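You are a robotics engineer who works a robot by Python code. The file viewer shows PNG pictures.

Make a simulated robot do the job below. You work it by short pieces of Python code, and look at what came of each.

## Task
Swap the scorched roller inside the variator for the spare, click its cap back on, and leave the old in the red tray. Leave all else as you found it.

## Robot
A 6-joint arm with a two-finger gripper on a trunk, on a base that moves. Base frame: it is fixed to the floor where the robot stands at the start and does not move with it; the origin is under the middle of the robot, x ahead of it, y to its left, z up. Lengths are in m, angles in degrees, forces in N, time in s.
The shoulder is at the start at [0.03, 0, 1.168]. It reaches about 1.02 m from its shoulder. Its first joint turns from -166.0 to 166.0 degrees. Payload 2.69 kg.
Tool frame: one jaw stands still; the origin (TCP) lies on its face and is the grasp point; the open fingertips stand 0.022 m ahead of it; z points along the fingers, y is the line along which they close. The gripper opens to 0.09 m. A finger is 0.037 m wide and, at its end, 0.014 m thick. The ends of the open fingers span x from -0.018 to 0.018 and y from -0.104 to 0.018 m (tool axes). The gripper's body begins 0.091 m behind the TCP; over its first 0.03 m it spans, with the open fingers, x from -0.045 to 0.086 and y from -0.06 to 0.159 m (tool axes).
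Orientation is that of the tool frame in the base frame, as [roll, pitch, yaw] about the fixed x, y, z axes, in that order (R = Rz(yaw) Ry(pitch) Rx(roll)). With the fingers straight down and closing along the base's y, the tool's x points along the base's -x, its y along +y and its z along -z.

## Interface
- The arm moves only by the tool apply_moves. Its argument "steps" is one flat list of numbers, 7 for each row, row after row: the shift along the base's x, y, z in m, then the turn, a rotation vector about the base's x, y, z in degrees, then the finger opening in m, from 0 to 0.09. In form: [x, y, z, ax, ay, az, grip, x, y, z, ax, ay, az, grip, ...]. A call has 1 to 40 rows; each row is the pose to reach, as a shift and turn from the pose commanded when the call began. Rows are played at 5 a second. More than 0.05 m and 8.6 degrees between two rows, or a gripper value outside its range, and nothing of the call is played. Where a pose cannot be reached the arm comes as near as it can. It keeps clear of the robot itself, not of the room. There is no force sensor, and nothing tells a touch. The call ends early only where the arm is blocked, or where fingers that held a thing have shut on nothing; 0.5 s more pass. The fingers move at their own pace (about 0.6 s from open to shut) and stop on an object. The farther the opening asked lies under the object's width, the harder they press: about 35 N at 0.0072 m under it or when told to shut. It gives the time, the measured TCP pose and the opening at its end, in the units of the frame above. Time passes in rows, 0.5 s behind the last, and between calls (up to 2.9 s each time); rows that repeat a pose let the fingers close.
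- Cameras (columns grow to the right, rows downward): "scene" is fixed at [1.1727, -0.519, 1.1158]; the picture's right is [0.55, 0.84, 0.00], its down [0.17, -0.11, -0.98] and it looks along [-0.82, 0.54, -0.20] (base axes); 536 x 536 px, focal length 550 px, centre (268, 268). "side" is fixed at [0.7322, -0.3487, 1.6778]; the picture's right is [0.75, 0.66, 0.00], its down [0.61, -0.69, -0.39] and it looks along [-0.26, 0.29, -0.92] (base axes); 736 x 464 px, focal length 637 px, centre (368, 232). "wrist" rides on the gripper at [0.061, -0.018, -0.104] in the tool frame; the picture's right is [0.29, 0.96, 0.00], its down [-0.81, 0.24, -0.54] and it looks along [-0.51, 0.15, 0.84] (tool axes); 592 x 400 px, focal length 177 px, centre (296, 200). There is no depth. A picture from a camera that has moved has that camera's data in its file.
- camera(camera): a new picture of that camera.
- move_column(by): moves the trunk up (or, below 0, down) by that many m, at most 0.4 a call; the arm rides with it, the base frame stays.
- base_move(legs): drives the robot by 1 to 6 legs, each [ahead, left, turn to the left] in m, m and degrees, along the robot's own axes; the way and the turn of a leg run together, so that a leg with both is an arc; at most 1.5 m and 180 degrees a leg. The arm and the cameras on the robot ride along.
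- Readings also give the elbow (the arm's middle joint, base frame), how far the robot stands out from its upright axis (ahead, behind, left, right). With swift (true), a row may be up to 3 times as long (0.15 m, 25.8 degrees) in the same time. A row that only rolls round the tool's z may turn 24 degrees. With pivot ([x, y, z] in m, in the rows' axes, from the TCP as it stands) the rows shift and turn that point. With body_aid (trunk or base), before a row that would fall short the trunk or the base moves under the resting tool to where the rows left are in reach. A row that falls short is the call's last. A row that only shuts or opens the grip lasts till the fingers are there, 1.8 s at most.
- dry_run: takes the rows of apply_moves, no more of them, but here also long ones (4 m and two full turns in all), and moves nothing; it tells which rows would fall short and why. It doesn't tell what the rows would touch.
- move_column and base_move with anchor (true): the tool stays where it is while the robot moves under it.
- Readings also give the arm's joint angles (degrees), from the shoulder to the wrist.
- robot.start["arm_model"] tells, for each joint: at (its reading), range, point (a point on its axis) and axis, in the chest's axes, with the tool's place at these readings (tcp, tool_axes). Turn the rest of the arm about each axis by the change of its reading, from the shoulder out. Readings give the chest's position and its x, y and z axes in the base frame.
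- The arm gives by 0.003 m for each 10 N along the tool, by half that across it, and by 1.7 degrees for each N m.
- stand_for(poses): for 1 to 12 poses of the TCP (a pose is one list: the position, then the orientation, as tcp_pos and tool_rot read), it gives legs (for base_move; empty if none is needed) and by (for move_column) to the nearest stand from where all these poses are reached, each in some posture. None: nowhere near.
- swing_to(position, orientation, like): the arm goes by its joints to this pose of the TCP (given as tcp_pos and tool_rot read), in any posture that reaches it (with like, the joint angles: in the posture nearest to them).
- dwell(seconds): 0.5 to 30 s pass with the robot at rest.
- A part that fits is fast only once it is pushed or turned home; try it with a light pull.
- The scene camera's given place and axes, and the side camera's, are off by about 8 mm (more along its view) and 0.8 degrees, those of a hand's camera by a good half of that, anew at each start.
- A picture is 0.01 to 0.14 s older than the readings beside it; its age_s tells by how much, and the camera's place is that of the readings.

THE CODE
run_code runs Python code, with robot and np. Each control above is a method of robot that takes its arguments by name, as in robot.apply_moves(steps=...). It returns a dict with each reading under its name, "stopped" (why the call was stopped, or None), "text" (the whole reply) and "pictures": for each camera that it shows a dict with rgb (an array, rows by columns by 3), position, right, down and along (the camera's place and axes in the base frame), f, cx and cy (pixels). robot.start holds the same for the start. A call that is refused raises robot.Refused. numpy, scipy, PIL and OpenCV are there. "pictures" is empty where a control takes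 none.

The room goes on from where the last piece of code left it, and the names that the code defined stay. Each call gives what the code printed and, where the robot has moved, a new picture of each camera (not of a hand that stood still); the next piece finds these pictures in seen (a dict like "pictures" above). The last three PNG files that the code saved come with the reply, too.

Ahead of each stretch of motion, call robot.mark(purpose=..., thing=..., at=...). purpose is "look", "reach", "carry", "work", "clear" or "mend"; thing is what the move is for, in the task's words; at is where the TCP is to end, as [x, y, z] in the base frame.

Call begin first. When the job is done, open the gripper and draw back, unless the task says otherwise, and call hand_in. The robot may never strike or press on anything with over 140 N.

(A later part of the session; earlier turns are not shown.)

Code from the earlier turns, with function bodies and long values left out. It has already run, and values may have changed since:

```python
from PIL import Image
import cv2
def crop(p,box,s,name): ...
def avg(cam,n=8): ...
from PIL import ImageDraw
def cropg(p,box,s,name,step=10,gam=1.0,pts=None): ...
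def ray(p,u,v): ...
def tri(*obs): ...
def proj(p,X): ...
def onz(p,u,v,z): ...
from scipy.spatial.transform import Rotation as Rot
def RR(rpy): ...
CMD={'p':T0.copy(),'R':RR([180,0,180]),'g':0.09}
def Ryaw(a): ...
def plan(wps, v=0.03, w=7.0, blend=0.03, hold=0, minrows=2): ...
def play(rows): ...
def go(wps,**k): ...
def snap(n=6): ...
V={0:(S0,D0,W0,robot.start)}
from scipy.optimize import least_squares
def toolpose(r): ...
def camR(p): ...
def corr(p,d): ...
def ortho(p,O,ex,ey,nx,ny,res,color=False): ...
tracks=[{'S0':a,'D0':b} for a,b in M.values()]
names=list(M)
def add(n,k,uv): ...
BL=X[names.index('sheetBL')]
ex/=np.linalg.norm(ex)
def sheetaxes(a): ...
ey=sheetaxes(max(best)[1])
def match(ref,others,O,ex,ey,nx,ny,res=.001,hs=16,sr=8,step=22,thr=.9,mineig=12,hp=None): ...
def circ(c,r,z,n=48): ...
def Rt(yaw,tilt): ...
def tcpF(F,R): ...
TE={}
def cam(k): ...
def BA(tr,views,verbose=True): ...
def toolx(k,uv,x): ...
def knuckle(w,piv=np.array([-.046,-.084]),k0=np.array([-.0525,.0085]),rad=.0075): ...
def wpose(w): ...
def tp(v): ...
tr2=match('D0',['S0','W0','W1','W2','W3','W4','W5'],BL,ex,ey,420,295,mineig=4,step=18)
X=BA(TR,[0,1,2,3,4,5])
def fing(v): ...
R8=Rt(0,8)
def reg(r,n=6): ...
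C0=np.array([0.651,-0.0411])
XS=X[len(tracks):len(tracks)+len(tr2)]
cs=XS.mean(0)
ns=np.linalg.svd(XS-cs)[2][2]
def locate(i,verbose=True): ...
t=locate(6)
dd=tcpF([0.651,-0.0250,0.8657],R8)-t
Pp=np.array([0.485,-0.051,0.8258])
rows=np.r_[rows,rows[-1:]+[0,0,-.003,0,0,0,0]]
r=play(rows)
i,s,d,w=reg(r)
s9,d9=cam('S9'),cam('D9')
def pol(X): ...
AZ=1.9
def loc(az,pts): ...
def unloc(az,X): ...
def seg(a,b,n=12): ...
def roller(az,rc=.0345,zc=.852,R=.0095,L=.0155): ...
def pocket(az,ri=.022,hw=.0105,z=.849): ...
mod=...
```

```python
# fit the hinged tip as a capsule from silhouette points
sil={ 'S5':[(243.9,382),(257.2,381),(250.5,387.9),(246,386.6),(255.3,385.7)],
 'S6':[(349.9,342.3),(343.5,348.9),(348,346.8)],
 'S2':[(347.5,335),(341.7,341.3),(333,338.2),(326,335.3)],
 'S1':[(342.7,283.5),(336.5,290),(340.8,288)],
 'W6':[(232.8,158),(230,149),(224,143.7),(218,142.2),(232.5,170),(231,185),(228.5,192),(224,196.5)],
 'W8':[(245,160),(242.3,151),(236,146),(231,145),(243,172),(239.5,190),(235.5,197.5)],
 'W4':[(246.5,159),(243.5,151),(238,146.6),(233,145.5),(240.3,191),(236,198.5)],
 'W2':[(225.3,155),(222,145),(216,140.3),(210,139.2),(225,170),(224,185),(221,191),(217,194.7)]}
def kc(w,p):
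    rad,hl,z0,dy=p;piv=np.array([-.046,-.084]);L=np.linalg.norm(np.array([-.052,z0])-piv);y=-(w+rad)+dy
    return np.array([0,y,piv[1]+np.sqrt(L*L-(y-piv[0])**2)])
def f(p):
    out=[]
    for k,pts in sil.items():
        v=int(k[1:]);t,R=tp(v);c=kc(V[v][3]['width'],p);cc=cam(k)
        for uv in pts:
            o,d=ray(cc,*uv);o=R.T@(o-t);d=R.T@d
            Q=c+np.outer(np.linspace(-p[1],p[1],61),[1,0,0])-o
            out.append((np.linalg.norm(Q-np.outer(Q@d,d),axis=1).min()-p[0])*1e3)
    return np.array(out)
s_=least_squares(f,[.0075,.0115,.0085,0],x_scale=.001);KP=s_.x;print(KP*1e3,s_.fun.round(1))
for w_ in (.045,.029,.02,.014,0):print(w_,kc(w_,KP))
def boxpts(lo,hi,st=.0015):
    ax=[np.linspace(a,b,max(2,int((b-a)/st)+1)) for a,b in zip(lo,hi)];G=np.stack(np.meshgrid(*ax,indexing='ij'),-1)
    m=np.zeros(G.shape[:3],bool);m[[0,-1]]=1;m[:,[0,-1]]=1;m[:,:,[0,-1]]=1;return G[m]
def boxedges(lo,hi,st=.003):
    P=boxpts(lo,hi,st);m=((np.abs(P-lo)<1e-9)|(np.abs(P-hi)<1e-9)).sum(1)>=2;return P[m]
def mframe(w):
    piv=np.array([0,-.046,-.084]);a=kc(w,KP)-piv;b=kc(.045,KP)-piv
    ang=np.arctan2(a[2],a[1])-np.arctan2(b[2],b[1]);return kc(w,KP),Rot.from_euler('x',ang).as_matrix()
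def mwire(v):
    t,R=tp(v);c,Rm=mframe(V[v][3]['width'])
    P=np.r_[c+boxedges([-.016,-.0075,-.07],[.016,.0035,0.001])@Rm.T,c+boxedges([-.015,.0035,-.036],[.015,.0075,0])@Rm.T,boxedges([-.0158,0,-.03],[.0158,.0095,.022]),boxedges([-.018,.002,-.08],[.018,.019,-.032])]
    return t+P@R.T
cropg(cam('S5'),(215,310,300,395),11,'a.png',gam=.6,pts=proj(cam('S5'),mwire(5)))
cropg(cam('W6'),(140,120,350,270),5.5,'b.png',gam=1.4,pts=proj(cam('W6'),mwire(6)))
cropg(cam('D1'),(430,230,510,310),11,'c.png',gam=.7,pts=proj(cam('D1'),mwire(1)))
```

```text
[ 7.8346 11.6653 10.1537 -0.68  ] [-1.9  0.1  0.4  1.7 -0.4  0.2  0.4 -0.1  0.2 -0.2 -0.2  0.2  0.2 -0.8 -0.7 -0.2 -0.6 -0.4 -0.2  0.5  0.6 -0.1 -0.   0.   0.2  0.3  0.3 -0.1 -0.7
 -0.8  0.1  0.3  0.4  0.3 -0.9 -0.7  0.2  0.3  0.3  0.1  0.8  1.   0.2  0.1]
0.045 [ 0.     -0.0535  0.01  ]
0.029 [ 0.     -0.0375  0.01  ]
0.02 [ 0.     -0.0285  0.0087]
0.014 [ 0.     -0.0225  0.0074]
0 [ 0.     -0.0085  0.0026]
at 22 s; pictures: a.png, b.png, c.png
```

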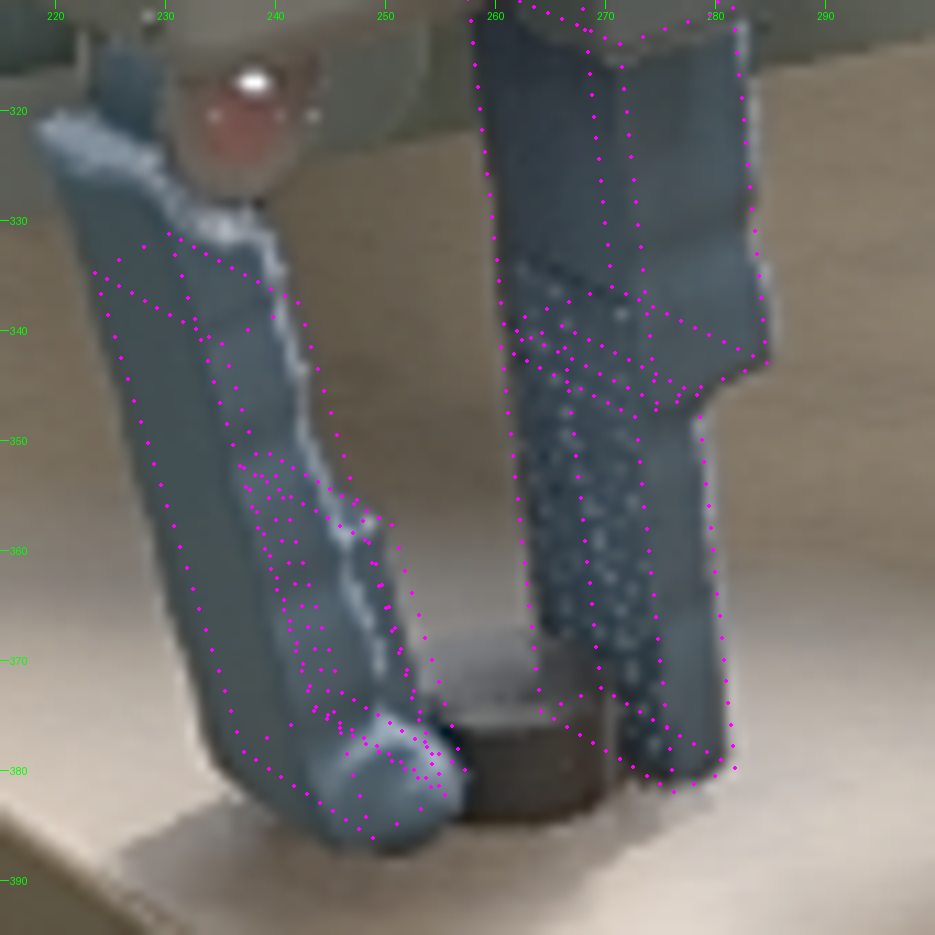

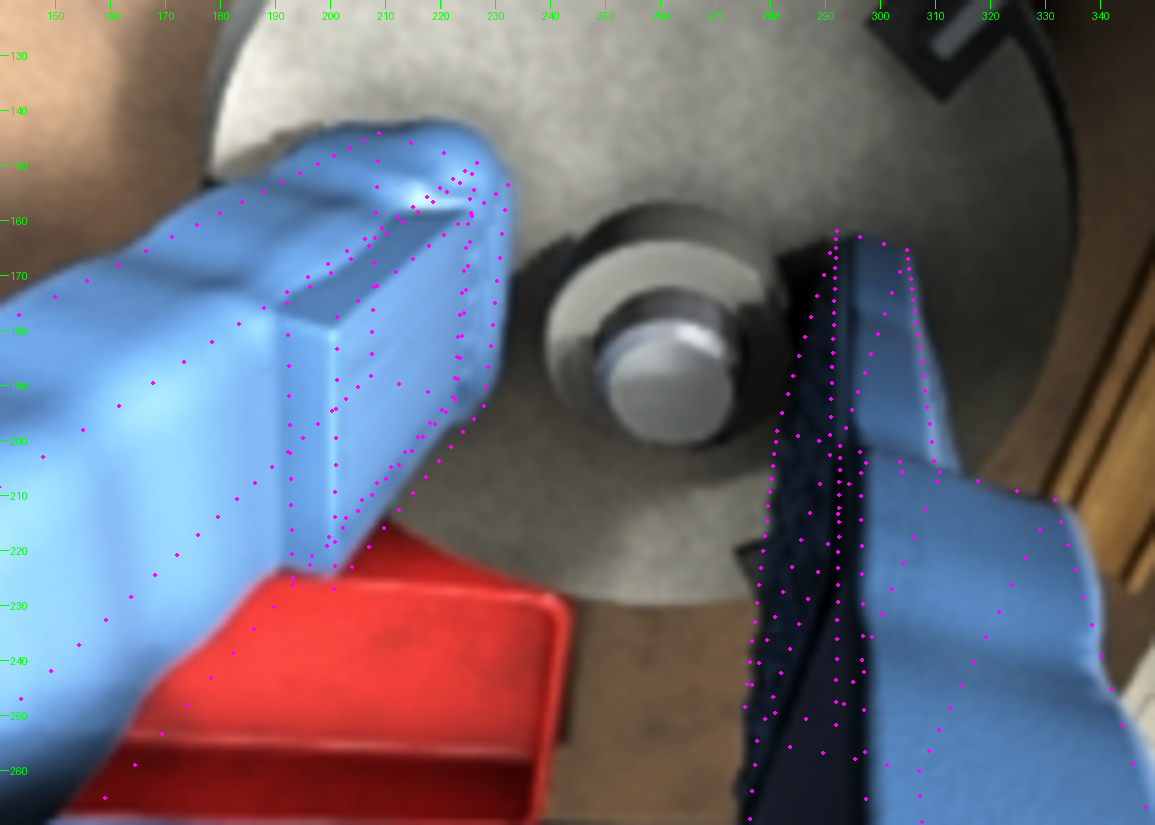

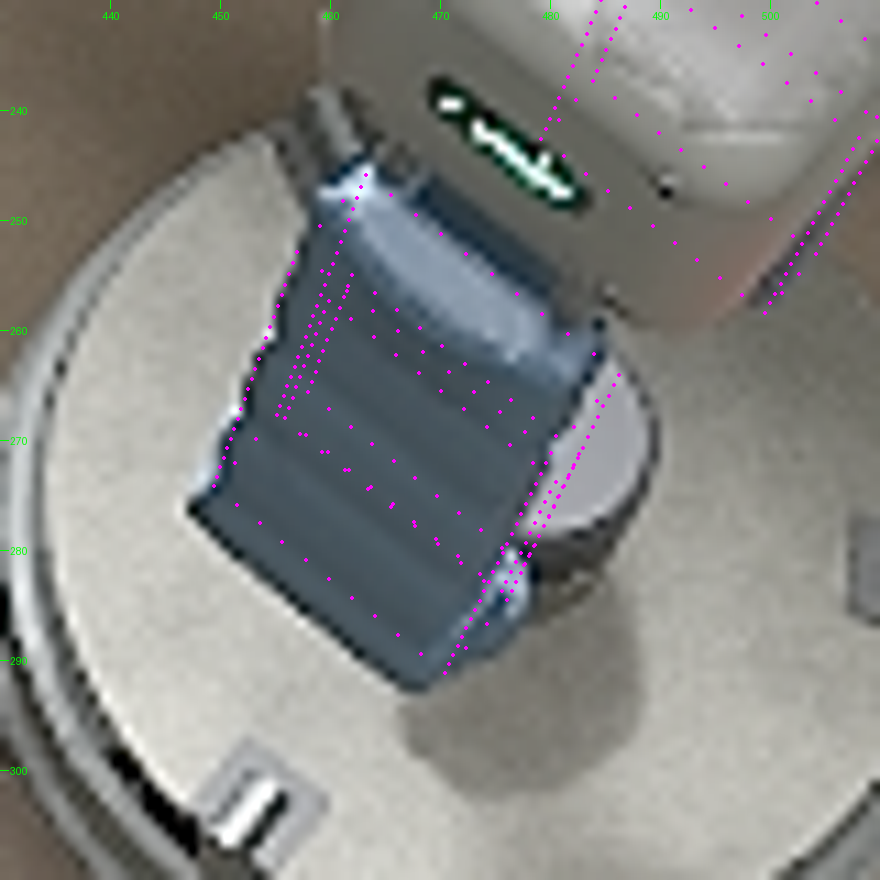

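```python
RC,ZC,RR_,RL=.0352,.852,.009,.0145
KP=np.array([.0076,.0115,.0095,-.0005])
def sdbox(P,lo,hi):
    lo=np.array(lo);hi=np.array(hi);q=np.abs(P-(lo+hi)/2)-(hi-lo)/2
    return np.linalg.norm(np.maximum(q,0),axis=-1)+np.minimum(q.max(-1),0)
def obst(W,skip0=True):
    rz=np.c_[np.linalg.norm(W[:,:2]-C0,axis=1),W[:,2]]
    o={'rim':sdbox(rz,[.0553,.83],[.059,.855]),'boss':sdbox(rz,[-1,.83],[.015,.8615]),'shaft':sdbox(rz,[-1,.83],[.0082,.886]),'floor':sdbox(rz,[-1,.83],[.061,.8435])}
    o['rib']=np.min([sdbox(unloc(AZ+a,W),[.0462,-.0015,.83],[.0575,.0015,.871]) for a in(30,-90)],0)
    wl=[];nb=[]
    for k in(0,1,-1):
        Lc=unloc(AZ+60*k,W);La=Lc.copy();La[:,1]=np.abs(La[:,1])
        wl+= [sdbox(La,[.0225,.008,.83],[.056,.0106,.8495]),sdbox(Lc,[.0225,-.0106,.83],[.0252,.0106,.8495])]
        if k: nb.append(sdbox(np.c_[np.hypot(Lc[:,0]-RC,Lc[:,2]-ZC),Lc[:,1]],[-1,-RL/2],[RR_+.0003,RL/2]))
        else: o['ramp']=np.maximum(sdbox(Lc,[.04,-.0085,.83],[.056,.0085,.855]),((Lc[:,2]-.855)-(Lc[:,0]-.0553)*.8)/np.hypot(1,.8))
    o['wall']=np.min(wl,0);o['nb']=np.min(nb,0)
    return o
FIX=np.r_[boxpts([-.0162,0,-.03],[.0162,.0105,.022]),boxpts([-.0185,.002,-.06],[.0185,.019,-.032],.003)]
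MOV=np.r_[boxpts([-.0165,-.0125,-.05],[.0165,.003,0.002]),boxpts([-.015,.003,-.036],[.015,.007,-.003],.002)]
def clear(t,R,w,ob=obst):
    c,Rm=mframe(w);res={}
    for n,P,rad in(('fix',FIX,0),('mov',c+MOV@Rm.T,0),('kn',c+np.outer(np.linspace(-KP[1],KP[1],17),[1,0,0]),KP[0])):
        for k,v in ob(t+P@R.T).items():res[n+'-'+k]=float(v.min()-rad)
    return res
def rollergrasp(c,yaw,phi,th,hk,e,gap=0):
    # roller centre c, axis along yaw's y; fixed face touches the upper edge of the +y end, hinged tip hk above the axis; roller at tool x=e
    R1=Rt(0,th);top=np.array([0,RL/2+gap,RR_-.0004]);K=np.array([0,-RL/2-KP[0]+gap,hk])
    w=-(K-top)@R1[:,1]-KP[0]+KP[3]
    t=K-R1@kc(w,KP)-e*R1[:,0]
    Q=Rot.from_euler('yz',[phi,yaw],degrees=True).as_matrix()
    return np.array(c)+Q@t,Q@R1,w
ROLD=loc(AZ,[RC,0,ZC])[0]
out=[]
for phi in(-35,-28,-21,-14,0,14,21,28,35):
  for th in(12,16,20):
    for hk in(.004,.0055,.007):
      best=None
      for e in(np.array([.005,.007,.009,.011])*(1 if phi<=0 else -1)):
        t,R,w=rollergrasp(ROLD,AZ,phi,th,hk,e)
        a=clear(t,R,w);b=clear(t,R,w+.004);m={k:min(a[k],b[k]) for k in a};k=min(m,key=m.get)
        if best is None or m[k]>best[0]:best=(m[k],k,e,w)
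      out.append((phi,th,hk,*best))
for o in out:
    if o[3]>-.0005:print(o[:3],round(o[3]*1e3,1),o[4],o[5],round(o[6],4))
```

```text
at 22 s; pictures: none, as the robot has not moved
```

```python
for o in sorted(out,key=lambda o:-o[3])[:16]:
    t,R,w=rollergrasp(ROLD,AZ,*o[:3],o[5]);a=clear(t,R,w);b=clear(t,R,w+.004)
    print(o[:3],o[5],round(o[6],4),{k:(round(a[k]*1e3,1),round(b[k]*1e3,1)) for k in a if min(a[k],b[k])<.002})
```

```text
(-28, 16, 0.007) 0.011 0.0136 {'fix-rib': (1.5, 1.5), 'fix-wall': (-0.4, -0.4), 'mov-rim': (2.3, -0.1), 'mov-wall': (2.3, 0.4), 'mov-nb': (-0.7, -1.0), 'kn-wall': (1.9, 2.7)}
(-28, 20, 0.007) 0.011 0.0132 {'fix-rib': (1.5, 1.5), 'fix-wall': (-0.1, -0.1), 'mov-rim': (1.9, -0.3), 'mov-floor': (3.7, 2.0), 'mov-wall': (2.2, 0.3), 'mov-nb': (-1.0, -0.8), 'kn-wall': (1.9, 2.4)}
(-28, 16, 0.0055) 0.011 0.014 {'fix-rib': (1.2, 1.2), 'fix-wall': (-0.4, -0.4), 'mov-rim': (0.9, -0.8), 'mov-floor': (3.0, 1.5), 'mov-wall': (1.9, 0.1), 'mov-nb': (-1.0, -0.9), 'kn-rim': (3.6, 1.1), 'kn-wall': (0.7, 1.9)}
(-21, 12, 0.007) 0.011 0.0138 {'fix-rim': (0.7, 0.7), 'fix-rib': (1.7, 1.7), 'fix-ramp': (1.4, 1.4), 'fix-wall': (-1.1, -1.1), 'mov-rim': (1.2, -0.4), 'mov-wall': (2.7, 0.8), 'mov-nb': (0.2, -0.2), 'kn-rim': (3.0, 0.8)}
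(-28, 12, 0.007) 0.011 0.0138 {'fix-rib': (1.7, 1.7), 'fix-wall': (-1.1, -1.1), 'mov-rim': (2.8, 0.6), 'mov-wall': (2.4, 0.6), 'mov-nb': (-1.0, -0.9), 'kn-wall': (1.9, 2.9)}
(-28, 12, 0.0055) 0.011 0.0142 {'fix-rim': (1.5, 1.5), 'fix-floor': (1.7, 1.7), 'fix-rib': (1.6, 1.6), 'fix-wall': (-1.1, -1.1), 'mov-rim': (1.4, -0.7), 'mov-wall': (2.0, 0.3), 'mov-nb': (-0.8, -1.0), 'kn-rim': (3.6, 1.3), 'kn-wall': (0.7, 2.1)}
(-21, 16, 0.007) 0.011 0.0136 {'fix-rib': (1.6, 1.6), 'fix-wall': (-0.3, -0.3), 'mov-rim': (0.8, -1.3), 'mov-wall': (2.7, 0.9), 'mov-nb': (-0.0, -0.2), 'kn-rim': (3.0, 0.6)}
(-28, 12, 0.004) 0.011 0.0145 {'fix-rim': (0.2, 0.2), 'fix-floor': (0.5, 0.5), 'fix-rib': (1.1, 1.1), 'fix-ramp': (1.9, 1.9), 'fix-wall': (-1.1, -1.1), 'mov-rim': (0.0, -1.3), 'mov-floor': (2.3, 1.1), 'mov-wall': (1.6, -0.1), 'mov-nb': (-0.8, -1.0), 'kn-rim': (2.1, -0.2), 'kn-wall': (-0.4, 1.4)}
(-28, 16, 0.004) 0.011 0.0144 {'fix-rim': (1.8, 1.8), 'fix-rib': (0.7, 0.7), 'fix-wall': (-0.4, -0.4), 'mov-rim': (0.0, -1.3), 'mov-floor': (1.7, 0.3), 'mov-wall': (1.5, -0.0), 'mov-nb': (-1.0, -0.9), 'kn-rim': (2.1, -0.4), 'kn-wall': (-0.4, 1.2)}
(-21, 20, 0.007) 0.011 0.0132 {'fix-rib': (1.4, 1.4), 'fix-wall': (0.3, 0.3), 'mov-rim': (0.2, -1.4), 'mov-wall': (2.5, 0.8), 'mov-nb': (0.1, -0.3), 'kn-rim': (3.0, 0.3)}
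(-14, 12, 0.007) 0.009 0.0138 {'fix-rim': (-1.5, -1.5), 'fix-rib': (1.7, 1.7), 'fix-ramp': (1.0, 1.0), 'fix-wall': (-1.1, -1.1), 'mov-rim': (-0.4, -1.3), 'mov-wall': (1.2, -0.5), 'mov-nb': (-0.4, -0.8), 'kn-rim': (0.9, -1.2)}
(-28, 20, 0.004) 0.011 0.0142 {'fix-rib': (0.7, 0.7), 'fix-wall': (0.1, 0.1), 'mov-rim': (-0.5, -1.5), 'mov-floor': (1.1, -0.5), 'mov-wall': (1.5, -0.0), 'mov-nb': (-0.8, -1.0), 'kn-rim': (2.1, -0.6), 'kn-wall': (-0.4, 1.0)}
(-28, 20, 0.0055) 0.011 0.0137 {'fix-rib': (1.0, 1.0), 'fix-wall': (-0.1, -0.1), 'mov-rim': (0.7, -1.6), 'mov-floor': (2.4, 0.7), 'mov-wall': (1.8, 0.1), 'mov-nb': (-0.8, -1.0), 'kn-rim': (3.6, 0.8), 'kn-wall': (0.7, 1.6)}
(-21, 16, 0.0055) 0.009 0.014 {'fix-rim': (0.8, 0.8), 'fix-rib': (1.2, 1.2), 'fix-wall': (-0.4, -0.4), 'mov-rim': (-0.5, -1.6), 'mov-floor': (2.7, 1.2), 'mov-wall': (0.5, -1.0), 'mov-nb': (-1.3, -1.7), 'kn-rim': (1.5, -0.9), 'kn-wall': (0.4, 1.4)}
(-14, 16, 0.007) 0.009 0.0136 {'fix-rim': (0.1, 0.1), 'fix-rib': (1.6, 1.6), 'fix-ramp': (1.8, 1.8), 'fix-wall': (-0.3, -0.3), 'mov-rim': (-0.8, -1.7), 'mov-wall': (1.3, -0.3), 'mov-nb': (-0.4, -1.0), 'kn-rim': (0.9, -1.5)}
(-21, 12, 0.0055) 0.011 0.0142 {'fix-rim': (-0.6, -0.6), 'fix-rib': (1.5, 1.5), 'fix-ramp': (1.5, 1.5), 'fix-wall': (-1.1, -1.1), 'mov-rim': (0.1, -1.7), 'mov-wall': (2.3, 0.6), 'mov-nb': (0.1, -0.1), 'kn-rim': (1.5, -0.7), 'kn-wall': (1.0, 2.3)}
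at 22 s; pictures: none, as the robot has not moved
```

```python
obs=[('S5',1,(233.5,379.3)),('D1',1,(446.8,276.3)),('D1',-1,(467.5,293.2)),('S1',1,(316,281.7)),('S2',1,(321.3,333.3)),('S6',1,(323.7,340.3)),('S7',1,(328.7,340.3)),('S8',1,(329.3,309)),('S4',1,(328.3,310.3)),('S3',1,(327.7,330.7)),('W2',1,(189,141.3)),('W6',1,(200,143)),('W8',1,(211,146))]
def f(p):
    o=[]
    for k,sx,uv in obs:
        v=int(k[1:]);t,R=tp(v);c,Rm=mframe(V[v][3]['width']);o+=list(proj(cam(k),t+R@(c+Rm@np.array([sx*p[0],p[1],p[2]])))-uv)
    return np.array(o)
s_=least_squares(f,[.0165,-.0125,.002],x_scale=.001,loss='soft_l1');print(s_.x*1e3,s_.fun.round(1))
# silhouette fit of the spare in close hand-camera views
def ymask(p,box):
    a=p['rgb'][box[1]:box[3],box[0]:box[2]].astype(np.float32);a=cv2.resize(a,None,fx=6,fy=6,interpolation=cv2.INTER_CUBIC)
    return a
tiles=[]
sp=tri((cam('D9'),451.7,181.3),(cam('W9'),394,247.5),(cam('W6'),441,35),(cam('W5'),520,200),(cam('W8'),406,42))[0];print(sp)
def cyl(c,yaw,R=RR_,L=RL,n=24):
    t=np.linspace(0,2*np.pi,n,endpoint=False);P=np.r_[np.c_[R*np.cos(t),np.full(n,L/2),R*np.sin(t)],np.c_[R*np.cos(t),np.full(n,-L/2),R*np.sin(t)]]
    return np.array(c)+P@Rot.from_euler('z',yaw,degrees=True).as_matrix().T
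def tile(keys,c,mod,name,half=.03,px=400,gam=.7):
    ims=[]
    for k in keys:
        p=cam(k);u,v=proj(p,c);h=int(max(10,half*p['f']/((np.array(c)-p['position'])@p['along'])))
        cropg(p,(int(u)-h,int(v)-h,int(u)+h,int(v)+h),px/(2*h),'/tmp/t.jpg',gam=gam,pts=None if mod is None else proj(p,mod),step=10);im=Image.open('/tmp/t.jpg').resize((px,px));ImageDraw.Draw(im).text((px-30,px-15),k);ims.append(np.array(im))
    nc=min(3,len(ims)) if len(ims)!=4 else 2
    while len(ims)%nc:ims.append(ims[0]*0)
    Image.fromarray(np.vstack([np.hstack(ims[j:j+nc]) for j in range(0,len(ims),nc)])).save(name)
tile(['D9','W9','W6','W5','W8','W1'],sp,cyl(sp,91.9),'a.png')
tile(['D9','S9'],ROLD,cyl(ROLD,AZ),'b.png',px=600,half=.025)
```

```text
[ 15.3118 -13.0658   0.2666] [ 0.7  0.1  0.5  0.9 -0.   0.3 -0.7 -0.3 -0.6 -0.6 -0.4  0.  -1.  -0.2 -0.8 -0.6 -0.3  0.5  0.4  0.2  0.6 -0.2 -0.7  0.2  1.8  0.5]
[0.5266 0.0723 0.819 ]
at 22 s; pictures: a.png, b.png
```

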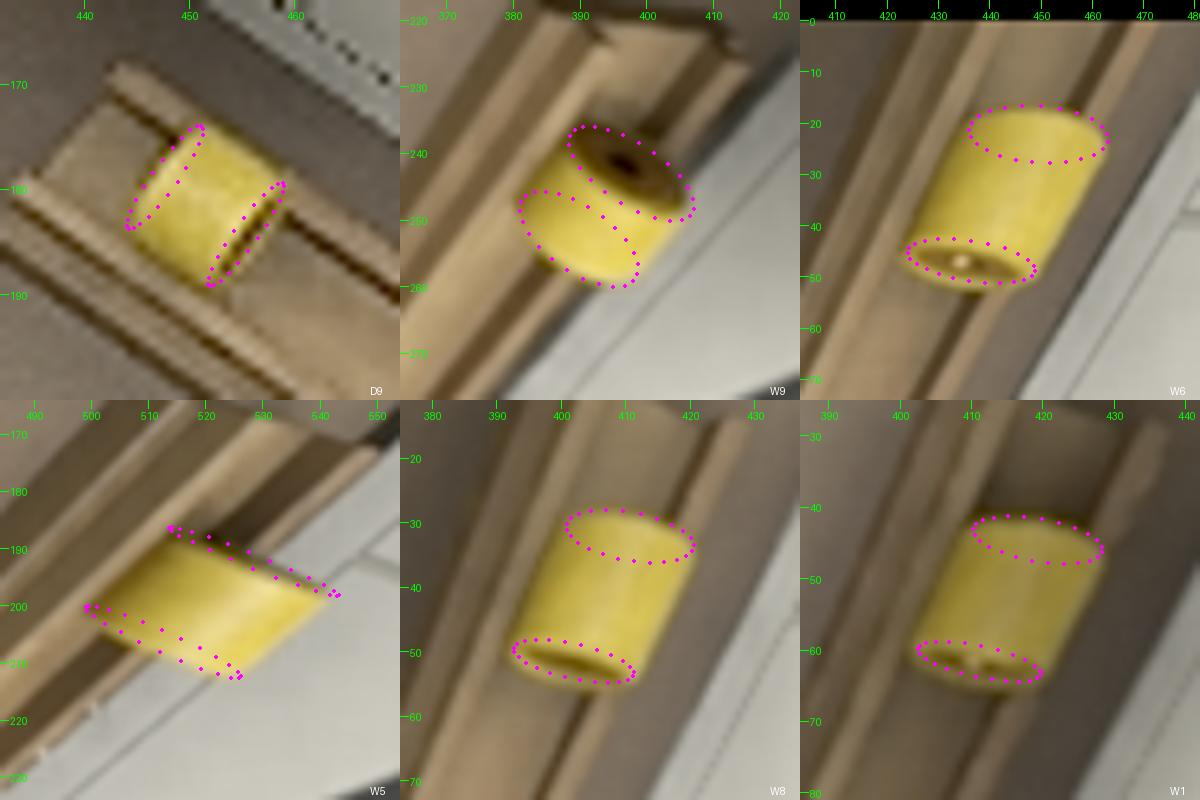

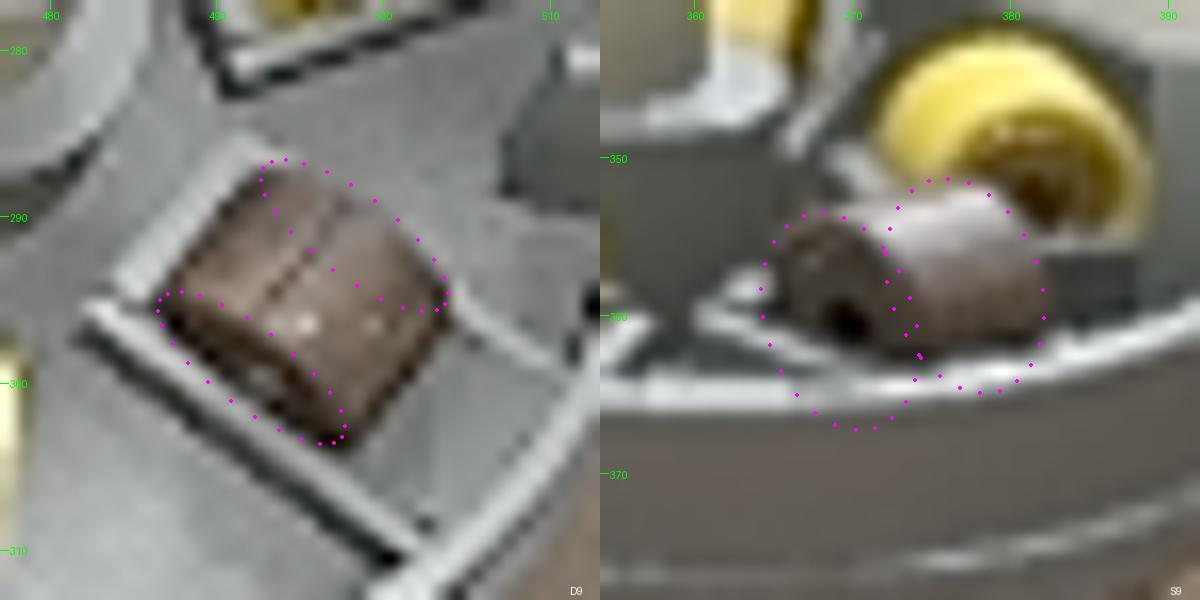

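```python
RL=.0148
FIX=np.r_[boxpts([-.016,0,-.03],[.016,.0100,.022],.002),boxpts([-.0185,.002,-.06],[.0185,.019,-.032],.004)]
MOV=np.r_[boxpts([-.016,-.0132,-.05],[.016,.002,0.0007],.002),boxpts([-.015,.002,-.036],[.015,.007,-.003],.003)]
from scipy.optimize import minimize
import time
def score(phi,th,hk,e,yaw=AZ,op=.0035):
    t,R,w=rollergrasp(ROLD,yaw,phi,th,hk,e)
    a=clear(t,R,w);b=clear(t,R,w+op);return {k:min(a[k],b[k]) for k in a},w
t0=time.time()
for yaw in(AZ,AZ+180):
  for phi in(-65,-55,-45,-35,-25,-15,-8,0,10,20,30,45,60):
    best=None
    ph=phi if yaw==AZ else -phi
    sg=(1 if phi<=0 else -1)*(1 if yaw==AZ else -1)
    for th in(0,6,12,18):
      for e,hk in[(.008,.007),(.0115,.007),(.0135,.0067),(.0155,.0057),(.017,.0043)]:
        if e>.0156 and th>6:continue
        m,w=score(ph,th,hk,e*sg,yaw);v=min(m.values())+.1*np.mean(np.minimum(list(m.values()),.002))
        if best is None or v>best[0]:best=(v,th,e,hk,m)
    print(round(yaw),phi,best[1:4],{k:round(v*1e3,1) for k,v in best[4].items() if v<.002})
print(time.time()-t0)
```

```text
2 -65 (0, 0.017, 0.0043) {'fix-boss': 1.9, 'fix-shaft': -0.8, 'fix-ramp': 0.8, 'fix-wall': -1.2, 'mov-nb': -2.2}
2 -55 (0, 0.017, 0.0043) {'fix-rim': 1.5, 'fix-shaft': -0.5, 'fix-ramp': -0.1, 'fix-wall': -1.2, 'mov-nb': -0.3}
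2 -45 (0, 0.0155, 0.0057) {'fix-rim': 0.9, 'fix-shaft': 0.7, 'fix-floor': 1.3, 'fix-ramp': 0.6, 'fix-wall': -1.2, 'mov-nb': 0.3}
2 -35 (18, 0.0155, 0.0057) {'fix-rib': 1.4, 'fix-wall': 0.6, 'mov-rim': 0.3}
2 -25 (18, 0.0115, 0.007) {'fix-rib': 1.8, 'fix-wall': -0.1, 'mov-rim': -0.1, 'mov-wall': 1.2, 'mov-nb': 0.2, 'kn-rim': 1.9}
2 -15 (12, 0.0115, 0.007) {'fix-rim': -0.8, 'fix-ramp': 1.2, 'fix-wall': -0.6, 'mov-rim': -1.0, 'mov-wall': 1.7, 'mov-nb': 1.4, 'kn-rim': -0.7}
2 -8 (0, 0.008, 0.007) {'fix-rim': -1.7, 'fix-floor': -0.9, 'fix-ramp': -1.1, 'fix-wall': -1.2, 'mov-rim': 0.3, 'mov-nb': -0.5, 'kn-rim': -2.0, 'kn-ramp': 1.3}
2 0 (0, 0.0115, 0.007) {'fix-rim': -1.8, 'fix-floor': 0.2, 'fix-ramp': -1.1, 'fix-wall': -1.2, 'mov-rim': -1.3, 'kn-rim': -4.4, 'kn-ramp': 0.0}
2 10 (0, 0.008, 0.007) {'fix-boss': -2.5, 'fix-floor': -1.1, 'fix-ramp': -1.1, 'fix-wall': -1.3, 'fix-nb': 1.4, 'mov-rim': 1.4, 'mov-nb': -4.6, 'kn-boss': 0.3, 'kn-nb': -4.2}
2 20 (0, 0.008, 0.007) {'fix-boss': -2.7, 'fix-floor': -2.1, 'fix-ramp': 0.1, 'fix-wall': -1.2, 'fix-nb': 1.5, 'mov-rim': 0.3, 'mov-nb': -2.3, 'kn-wall': 1.4, 'kn-nb': -2.3}
2 30 (6, 0.008, 0.007) {'fix-boss': -0.5, 'fix-floor': -0.6, 'fix-ramp': 0.9, 'fix-wall': -0.9, 'fix-nb': 0.8, 'mov-rim': -0.5, 'mov-nb': -1.8, 'kn-ramp': 1.9, 'kn-wall': 0.5, 'kn-nb': -0.5}
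2 45 (12, 0.0135, 0.0067) {'fix-wall': -0.6, 'mov-rim': 1.1, 'mov-nb': -0.7}
2 60 (18, 0.0155, 0.0057) {'fix-wall': 1.1, 'mov-rim': 0.2, 'mov-nb': 0.4}
182 -65 (0, 0.0155, 0.0057) {'fix-boss': 0.3, 'fix-shaft': -0.8, 'fix-ramp': 1.4, 'fix-wall': -1.2, 'mov-rib': -0.7, 'mov-nb': -3.3, 'kn-rib': -3.8}
182 -55 (0, 0.017, 0.0043) {'fix-rim': 1.5, 'fix-shaft': -0.5, 'fix-ramp': -0.1, 'fix-wall': -1.2, 'mov-rib': -1.5, 'mov-nb': -0.3, 'kn-rib': -4.3}
182 -45 (18, 0.0155, 0.0057) {'fix-shaft': -3.7, 'fix-wall': 0.7, 'mov-rib': -1.5, 'mov-nb': 0.4, 'kn-rib': -3.8}
182 -35 (18, 0.0135, 0.0067) {'fix-shaft': 0.4, 'fix-wall': 0.0, 'mov-rim': 1.1, 'mov-rib': -1.3, 'mov-nb': 0.2, 'kn-rib': -3.8}
182 -25 (18, 0.0135, 0.0067) {'fix-wall': 0.3, 'mov-rim': -0.3, 'mov-rib': -1.4, 'mov-nb': 2.0, 'kn-rim': 1.6, 'kn-rib': -3.8}
182 -15 (18, 0.0135, 0.0067) {'fix-rim': 0.8, 'fix-wall': 0.7, 'mov-rim': -1.5, 'mov-rib': -1.4, 'kn-rim': -1.3, 'kn-rib': -3.8}
182 -8 (18, 0.0115, 0.007) {'fix-rim': -1.0, 'fix-ramp': 1.5, 'fix-wall': 0.9, 'mov-rim': -1.8, 'mov-rib': -1.3, 'mov-wall': 1.5, 'mov-nb': 1.9, 'kn-rim': -3.1, 'kn-rib': -3.8, 'kn-ramp': 1.3}
182 0 (0, 0.0115, 0.007) {'fix-rim': -1.8, 'fix-floor': 0.2, 'fix-ramp': -1.1, 'fix-wall': -1.2, 'mov-rim': -1.3, 'mov-rib': -1.5, 'kn-rim': -4.4, 'kn-rib': -4.3, 'kn-ramp': 0.0}
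182 10 (0, 0.008, 0.007) {'fix-boss': -2.5, 'fix-floor': -1.1, 'fix-ramp': -1.1, 'fix-wall': -1.3, 'fix-nb': 1.4, 'mov-rim': 1.4, 'mov-rib': -1.5, 'mov-nb': -4.6, 'kn-boss': 0.3, 'kn-rib': -4.1, 'kn-nb': -4.2}
182 20 (6, 0.0115, 0.007) {'fix-boss': -3.4, 'fix-floor': 1.4, 'fix-wall': -0.9, 'fix-nb': 0.1, 'mov-rib': -1.5, 'mov-nb': -3.8, 'kn-boss': 0.9, 'kn-rib': -2.7, 'kn-nb': -2.5}
182 30 (6, 0.0135, 0.0067) {'fix-boss': -1.6, 'fix-floor': 1.9, 'fix-wall': -1.0, 'fix-nb': 0.5, 'mov-rib': -1.4, 'mov-nb': -2.2, 'kn-rib': -1.9, 'kn-nb': -0.7}
182 45 (6, 0.017, 0.0043) {'fix-boss': 1.2, 'fix-wall': -1.2, 'fix-nb': 1.0, 'mov-rib': -1.4, 'mov-nb': -1.3, 'kn-rib': 0.4, 'kn-nb': 0.6}
182 60 (0, 0.017, 0.0043) {'fix-wall': -1.2, 'mov-rib': -1.4, 'kn-rib': -1.3}
6.23257303237915
at 22 s; pictures: none, as the robot has not moved
```

```python
def diamgrasp(c,yaw,th,s,Rr=RR_):
    # roller against the fixed face, centre s behind the fixed tip
    R=Rt(yaw,th);ct=np.array([0,-Rr,.022-s]);t=np.array(c)-R@ct
    ws=np.linspace(.008,.02,241);d=[abs(np.linalg.norm(kc(w,KP)-ct)-Rr-KP[0]) for w in ws];w=ws[np.argmin(d)]
    v=kc(w,KP)-ct
    return t,R,w,np.degrees(np.arctan2(-v[2],-v[1]))
for th in(3,5,7,9):
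  for s in(.0025,.003,.0035,.004):
    t,R,w,al=diamgrasp(ROLD,AZ+90,th,s);a=clear(t,R,w);b=clear(t,R,w+.002)
    print(th,s,round(w,4),round(al),{k:(round(a[k]*1e3,1),round(b[k]*1e3,1)) for k in a if min(a[k],b[k])<.0035})
# pod extent by carving from silhouettes of known extreme points
for n,ob in {'pod tip':[('S0',(167.5,149)),('D0',(216,133)),('S1',(484.5,159)),('S9',(368,236)),('D9',(483.5,129))]}.items():
    A=np.zeros((3,3));b=np.zeros(3)
    for k,uv in ob:
        t,R=tp(int(k[1:]));o,d=ray(cam(k),*uv);o=R.T@(o-t);d=R.T@d;Mm=np.eye(3)-np.outer(d,d);A+=Mm;b+=Mm@o
    print(n,np.linalg.solve(A,b))
print('pod',toolx('S0',(167.5,149),-.03),toolx('S0',(158,163),-.03),toolx('S0',(150,168),-.03),toolx('S0',(137,113),0))
print('tray',[tri((cam('S0'),*a),(cam('D0'),*b))[0] for a,b in [((402,398),(524,335.5)),((331.5,423.5),(472.5,403)),((385.5,455),(522,442)),((458,424),(572.5,371))]])
tO,RO,wO,_=diamgrasp(ROLD,AZ+90,7,.0034)
wps=[((0.485,-0.049,0.945),Rt(10,8),None),(tO+[.001,0,.07],Rt(AZ+87,7),.018),(tO+[.001,0,.022],RO,.018)]
rows=plan(wps,v=.028,w=8.3,blend=.035);print(len(rows));print(robot.dry_run(steps=[float(x) for x in rows.ravel()])['text'])
```

```text
3 0.0025 0.0094 59 {'fix-boss': (1.1, 1.1), 'fix-wall': (0.5, 0.5), 'fix-nb': (2.9, 2.9), 'kn-rib': (3.4, 4.2)}
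3 0.003 0.0108 53 {'fix-boss': (1.1, 1.1), 'fix-wall': (-0.0, -0.0), 'fix-nb': (2.8, 2.8), 'mov-rim': (3.7, 3.4), 'kn-rim': (5.0, 3.4)}
3 0.0035 0.0118 49 {'fix-boss': (1.0, 1.0), 'fix-wall': (-0.5, -0.5), 'fix-nb': (2.9, 2.9), 'mov-rim': (3.0, 3.1), 'kn-rim': (3.8, 2.2), 'kn-ramp': (4.7, 3.0)}
3 0.004 0.0126 45 {'fix-boss': (1.0, 1.0), 'fix-wall': (-0.9, -0.9), 'fix-nb': (2.9, 2.9), 'mov-rim': (2.4, 2.8), 'mov-ramp': (3.5, 3.9), 'kn-rim': (2.8, 1.2), 'kn-ramp': (3.6, 1.9)}
5 0.0025 0.0094 59 {'fix-boss': (1.1, 1.1), 'fix-wall': (0.8, 0.8), 'fix-nb': (2.9, 2.9), 'mov-rim': (3.8, 3.3)}
5 0.003 0.0108 53 {'fix-boss': (1.0, 1.0), 'fix-wall': (0.3, 0.3), 'fix-nb': (2.9, 2.9), 'mov-rim': (2.9, 2.6), 'mov-ramp': (3.5, 3.9), 'kn-rim': (4.5, 2.8)}
5 0.0035 0.0118 49 {'fix-boss': (1.0, 1.0), 'fix-wall': (-0.2, -0.2), 'fix-nb': (2.8, 2.8), 'mov-rim': (2.2, 2.5), 'mov-ramp': (3.2, 3.6), 'kn-rim': (3.3, 1.6), 'kn-ramp': (4.1, 2.4)}
5 0.004 0.0126 45 {'fix-boss': (0.9, 0.9), 'fix-wall': (-0.6, -0.6), 'fix-nb': (2.8, 2.8), 'mov-rim': (1.6, 2.0), 'mov-ramp': (2.9, 3.3), 'kn-rim': (2.2, 0.6), 'kn-ramp': (3.1, 1.3)}
7 0.0025 0.0094 59 {'fix-boss': (1.0, 1.0), 'fix-wall': (1.1, 1.1), 'fix-nb': (2.8, 2.8), 'mov-rim': (3.1, 2.5), 'mov-ramp': (3.1, 3.6)}
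7 0.003 0.0108 53 {'fix-boss': (1.0, 1.0), 'fix-wall': (0.6, 0.6), 'fix-nb': (2.8, 2.8), 'mov-rim': (2.1, 1.9), 'mov-ramp': (2.9, 3.3), 'kn-rim': (3.9, 2.2), 'kn-ramp': (4.8, 3.0)}
7 0.0035 0.0118 49 {'fix-boss': (0.9, 0.9), 'fix-wall': (0.1, 0.1), 'fix-nb': (2.8, 2.8), 'mov-rim': (1.4, 1.8), 'mov-ramp': (2.6, 3.0), 'kn-rim': (2.7, 1.0), 'kn-ramp': (3.6, 1.7)}
7 0.004 0.0126 45 {'fix-boss': (0.9, 0.9), 'fix-wall': (-0.4, -0.4), 'fix-nb': (2.8, 2.8), 'mov-rim': (1.0, 1.3), 'mov-ramp': (2.4, 2.7), 'kn-rim': (1.6, -0.1), 'kn-ramp': (2.5, 0.7)}
9 0.0025 0.0094 59 {'fix-boss': (1.0, 1.0), 'fix-wall': (1.4, 1.4), 'fix-nb': (2.8, 2.8), 'mov-rim': (2.3, 1.6), 'mov-ramp': (2.5, 2.9), 'kn-rim': (5.0, 3.2)}
9 0.003 0.0108 53 {'fix-boss': (1.0, 1.0), 'fix-wall': (0.9, 0.9), 'fix-nb': (2.8, 2.8), 'mov-rim': (1.3, 1.4), 'mov-ramp': (2.5, 2.8), 'kn-rim': (3.4, 1.6), 'kn-ramp': (4.2, 2.3)}
9 0.0035 0.0118 49 {'fix-boss': (0.9, 0.9), 'fix-wall': (0.5, 0.5), 'fix-nb': (2.8, 2.8), 'mov-rim': (0.5, 1.0), 'mov-ramp': (2.0, 2.4), 'kn-rim': (2.1, 0.4), 'kn-ramp': (3.0, 1.1)}
9 0.004 0.0126 45 {'fix-boss': (0.8, 0.8), 'fix-wall': (-0.0, -0.0), 'fix-nb': (2.8, 2.8), 'mov-rim': (0.8, 1.0), 'mov-ramp': (1.9, 2.2), 'kn-rim': (1.1, -0.7), 'kn-ramp': (1.9, 0.1)}
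pod tip [-0.0622  0.1519 -0.1377]
pod [-0.03    0.1678 -0.1264] [-0.03    0.1514 -0.105 ] [-0.03    0.138  -0.0975] [ 0.      0.1319 -0.1809]
tray [array([ 0.7485, -0.0497,  0.8243]), array([ 0.7522, -0.1653,  0.8241]), array([ 0.8297, -0.1613,  0.8228]), array([ 0.8258, -0.0445,  0.822 ])]
17
every row is in reach
at 22 s; pictures: scene, wrist, side
```

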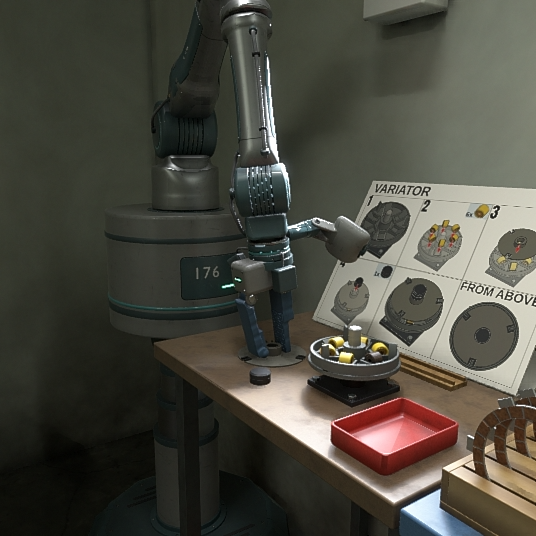

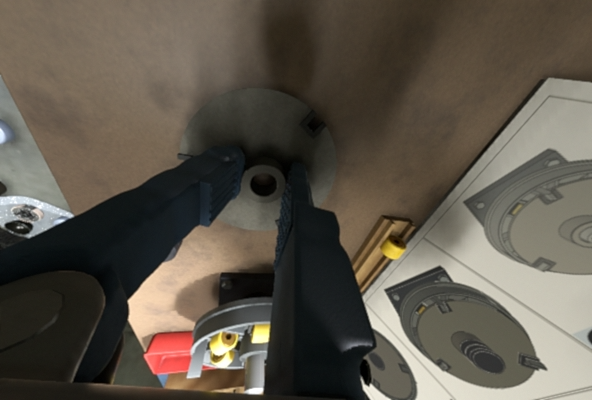

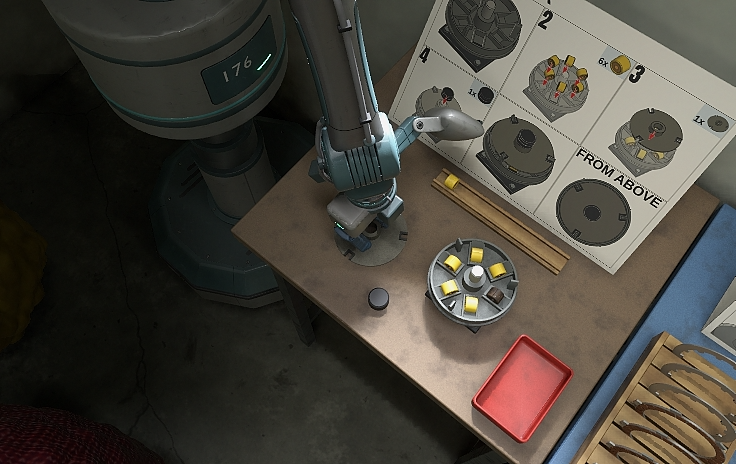

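```python
def sc(x,op=.002,show=False):
    phi,th,e,hk,psi=x
    t,R,w=rollergrasp(ROLD,AZ+psi,phi,th,hk*1e-3,e*1e-3)
    a=clear(t,R,w);b=clear(t,R,w+op);m={k:min(a[k],b[k])*1e3 for k in a}
    m['face']=8.6-np.hypot(max(0,e-11.5),hk)-.6
    m['pad']=16-e
    if show:print(np.round(x,1),round(w,4),{k:round(v,1) for k,v in m.items() if v<2.5})
    v=np.array(list(m.values()));return np.log(np.exp(-v*4).sum())/4
for x0 in([-32,18,13.5,6.5],[-42,20,15,5.5]):
    s_=minimize(lambda x:sc([*x,0]),x0,method='Nelder-Mead',options=dict(maxfev=300));sc([*s_.x,0],show=True)
for x in([-30,18,13,6.5,0],[-30,20,13.5,6.5,0],[-33,20,14,6.5,0],[-35,22,14,6.5,0],[-33,24,14,6.5,0]):sc(x,show=True)
def cmpw(a,b,box,name,s=8):
    A=[np.array(Image.fromarray(V[v][2]['rgb']).crop(box).convert('L').resize(((box[2]-box[0])*s,(box[3]-box[1])*s),Image.BICUBIC)).astype(np.float32) for v in(a,b)]
    G=[cv2.GaussianBlur(np.log(x+8),(0,0),3) for x in A];G=[np.hypot(*np.gradient(g)) for g in G];G=[np.clip(g/np.percentile(g,97),0,1)*255 for g in G]
    Image.fromarray(np.dstack([G[0],G[1],G[1]]).astype(np.uint8)).save(name)
cmpw(3,5,(220,135,320,220),'a.png');cmpw(7,8,(170,80,350,240),'b.png',6)
```

```text
[-33.5  23.8  14.    6.3   0. ] 0.0133 {'fix-shaft': 1.9, 'fix-rib': 1.8, 'fix-wall': 2.0, 'mov-rim': 1.1, 'mov-nb': 1.2, 'kn-wall': 2.4, 'face': np.float64(1.2), 'pad': np.float64(2.0)}
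[-33.5  23.8  14.    6.3   0. ] 0.0133 {'fix-shaft': 1.9, 'fix-rib': 1.8, 'fix-wall': 2.0, 'mov-rim': 1.1, 'mov-nb': 1.2, 'kn-wall': 2.4, 'face': np.float64(1.2), 'pad': np.float64(2.0)}
[-30.   18.   13.    6.5   0. ] 0.0139 {'fix-rib': 1.7, 'fix-wall': 0.1, 'mov-rim': 1.0, 'mov-nb': 0.6, 'kn-wall': 2.3, 'face': np.float64(1.3)}
[-30.   20.   13.5   6.5   0. ] 0.0137 {'fix-rib': 1.7, 'fix-wall': 0.7, 'mov-rim': 0.8, 'mov-nb': 1.0, 'face': np.float64(1.2)}
[-33.   20.   14.    6.5   0. ] 0.0137 {'fix-shaft': 2.3, 'fix-rib': 1.7, 'fix-wall': 0.9, 'mov-rim': 1.4, 'mov-nb': 1.0, 'face': np.float64(1.0), 'pad': 2}
[-35.   22.   14.    6.5   0. ] 0.0135 {'fix-shaft': 0.6, 'fix-rib': 1.8, 'fix-wall': 1.5, 'mov-rim': 1.5, 'mov-nb': 0.7, 'face': np.float64(1.0), 'pad': 2}
[-33.   24.   14.    6.5   0. ] 0.0132 {'fix-shaft': 2.2, 'fix-rib': 1.8, 'fix-wall': 2.2, 'mov-rim': 1.1, 'mov-nb': 1.2, 'face': np.float64(1.0), 'pad': 2}
at 22 s; pictures: a.png, b.png
```

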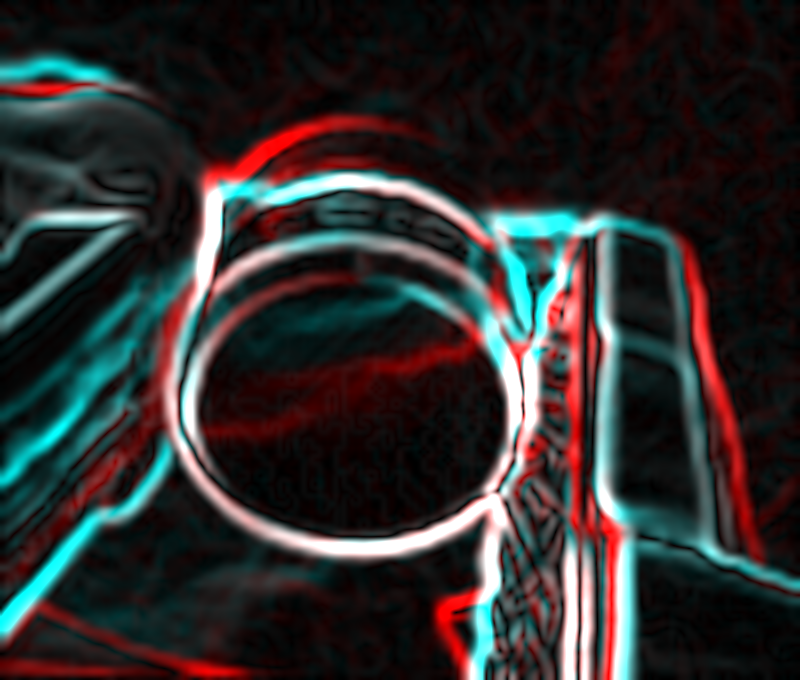

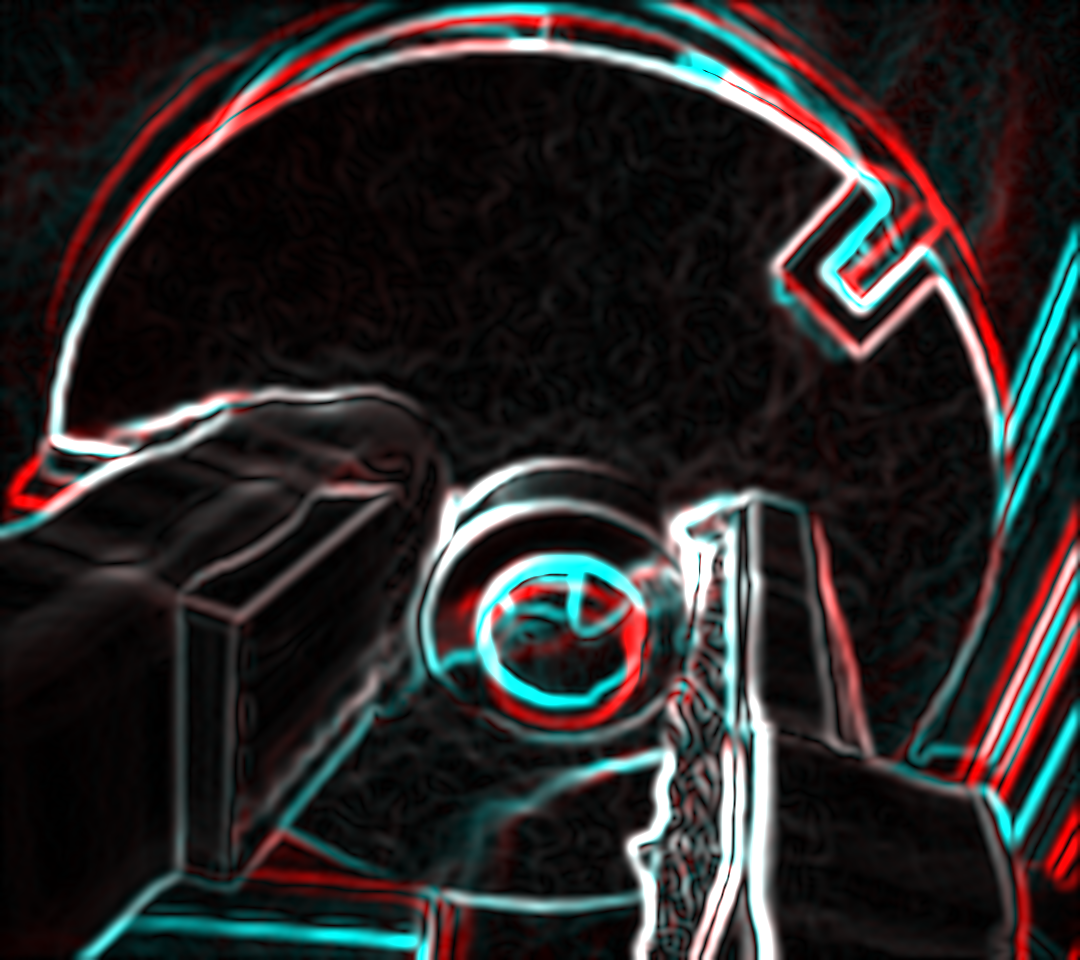

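```python
robot.mark(purpose='clear',thing='variator plate',at=[0.485,-0.049,0.9])
r=play([[0,0,0,0,0,0,0.030],[0,0.0005,0.0005,0,0,0,0.036],[0,0.002,0.002,0,0,0,0.036]])
tO,RO,wO,_=diamgrasp(ROLD,AZ+90,7,.0037)
robot.mark(purpose='reach',thing='scorched roller',at=tO.round(4).tolist())
wps=[((0.485,-0.049,0.865),None,None),((0.49,-0.049,0.95),Rt(18,8),None),(tO-.075*RO[:,2]+[.002,0,0],Rt(AZ+88,7),.015),(tO-.024*RO[:,2],RO,.015)]
rows=plan(wps,v=.028,w=8.3,blend=.03)
for q in rows[::1]:
    R=Rot.from_rotvec(q[3:6],degrees=True).as_matrix()@CMD['R'];c=clear(CMD['p']+q[:3],R,q[6]);assert min(c.values())>.004,(q,c)
r=play(rows)
i,s,d,w=reg(r);locate(i)
def kwire(v):
    t,R=tp(v);c=kc(V[v][3]['width'],KP);a=np.linspace(0,2*np.pi,20,endpoint=False)
    P=np.concatenate([c+np.c_[np.full(20,x),KP[0]*np.cos(a),KP[0]*np.sin(a)] for x in(-KP[1],KP[1])]+[boxedges([-.0156,0,0],[.0156,.0095,.0217])])
    return t+P@R.T
mod=np.r_[cyl(ROLD,AZ),circ(C0,.015,.8615,36),kwire(i)]
cropg(s,(330,290,420,380),11,'a.png',gam=.6,pts=proj(s,mod))
cropg(w,(220,120,350,230),9,'b.png',gam=.7,pts=proj(w,mod))
cropg(d,(450,240,540,330),10,'c.png',gam=.7,pts=proj(d,mod))
```

```text
rows 3 stopped None cmd [ 0.485  -0.049   0.8278] tcp [0.4837, -0.0493, 0.8271] d(mm) [-1.3 -0.3 -0.7] rot [172.3, 0.1, -180.0] w 0.0357
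rows 17 stopped None cmd [ 0.6824 -0.0401  0.8951] tcp [0.682, -0.0406, 0.8958] d(mm) [-0.4 -0.5  0.7] rot [172.7, 0.1, -88.1] w 0.0164
view 10 settled [ 0.6818 -0.0409  0.8937] d(mm) [-0.6 -0.8 -1.4] drot [ 0.09  0.3  -0.04]
located 10 53 rms 0.2 [ 0.6816 -0.0406  0.8954] vs cmd(mm) [-0.8 -0.5  0.3] drot [0.01 0.39 0.09]
at 27 s; pictures: scene, wrist, side, a.png, b.png, c.png
```

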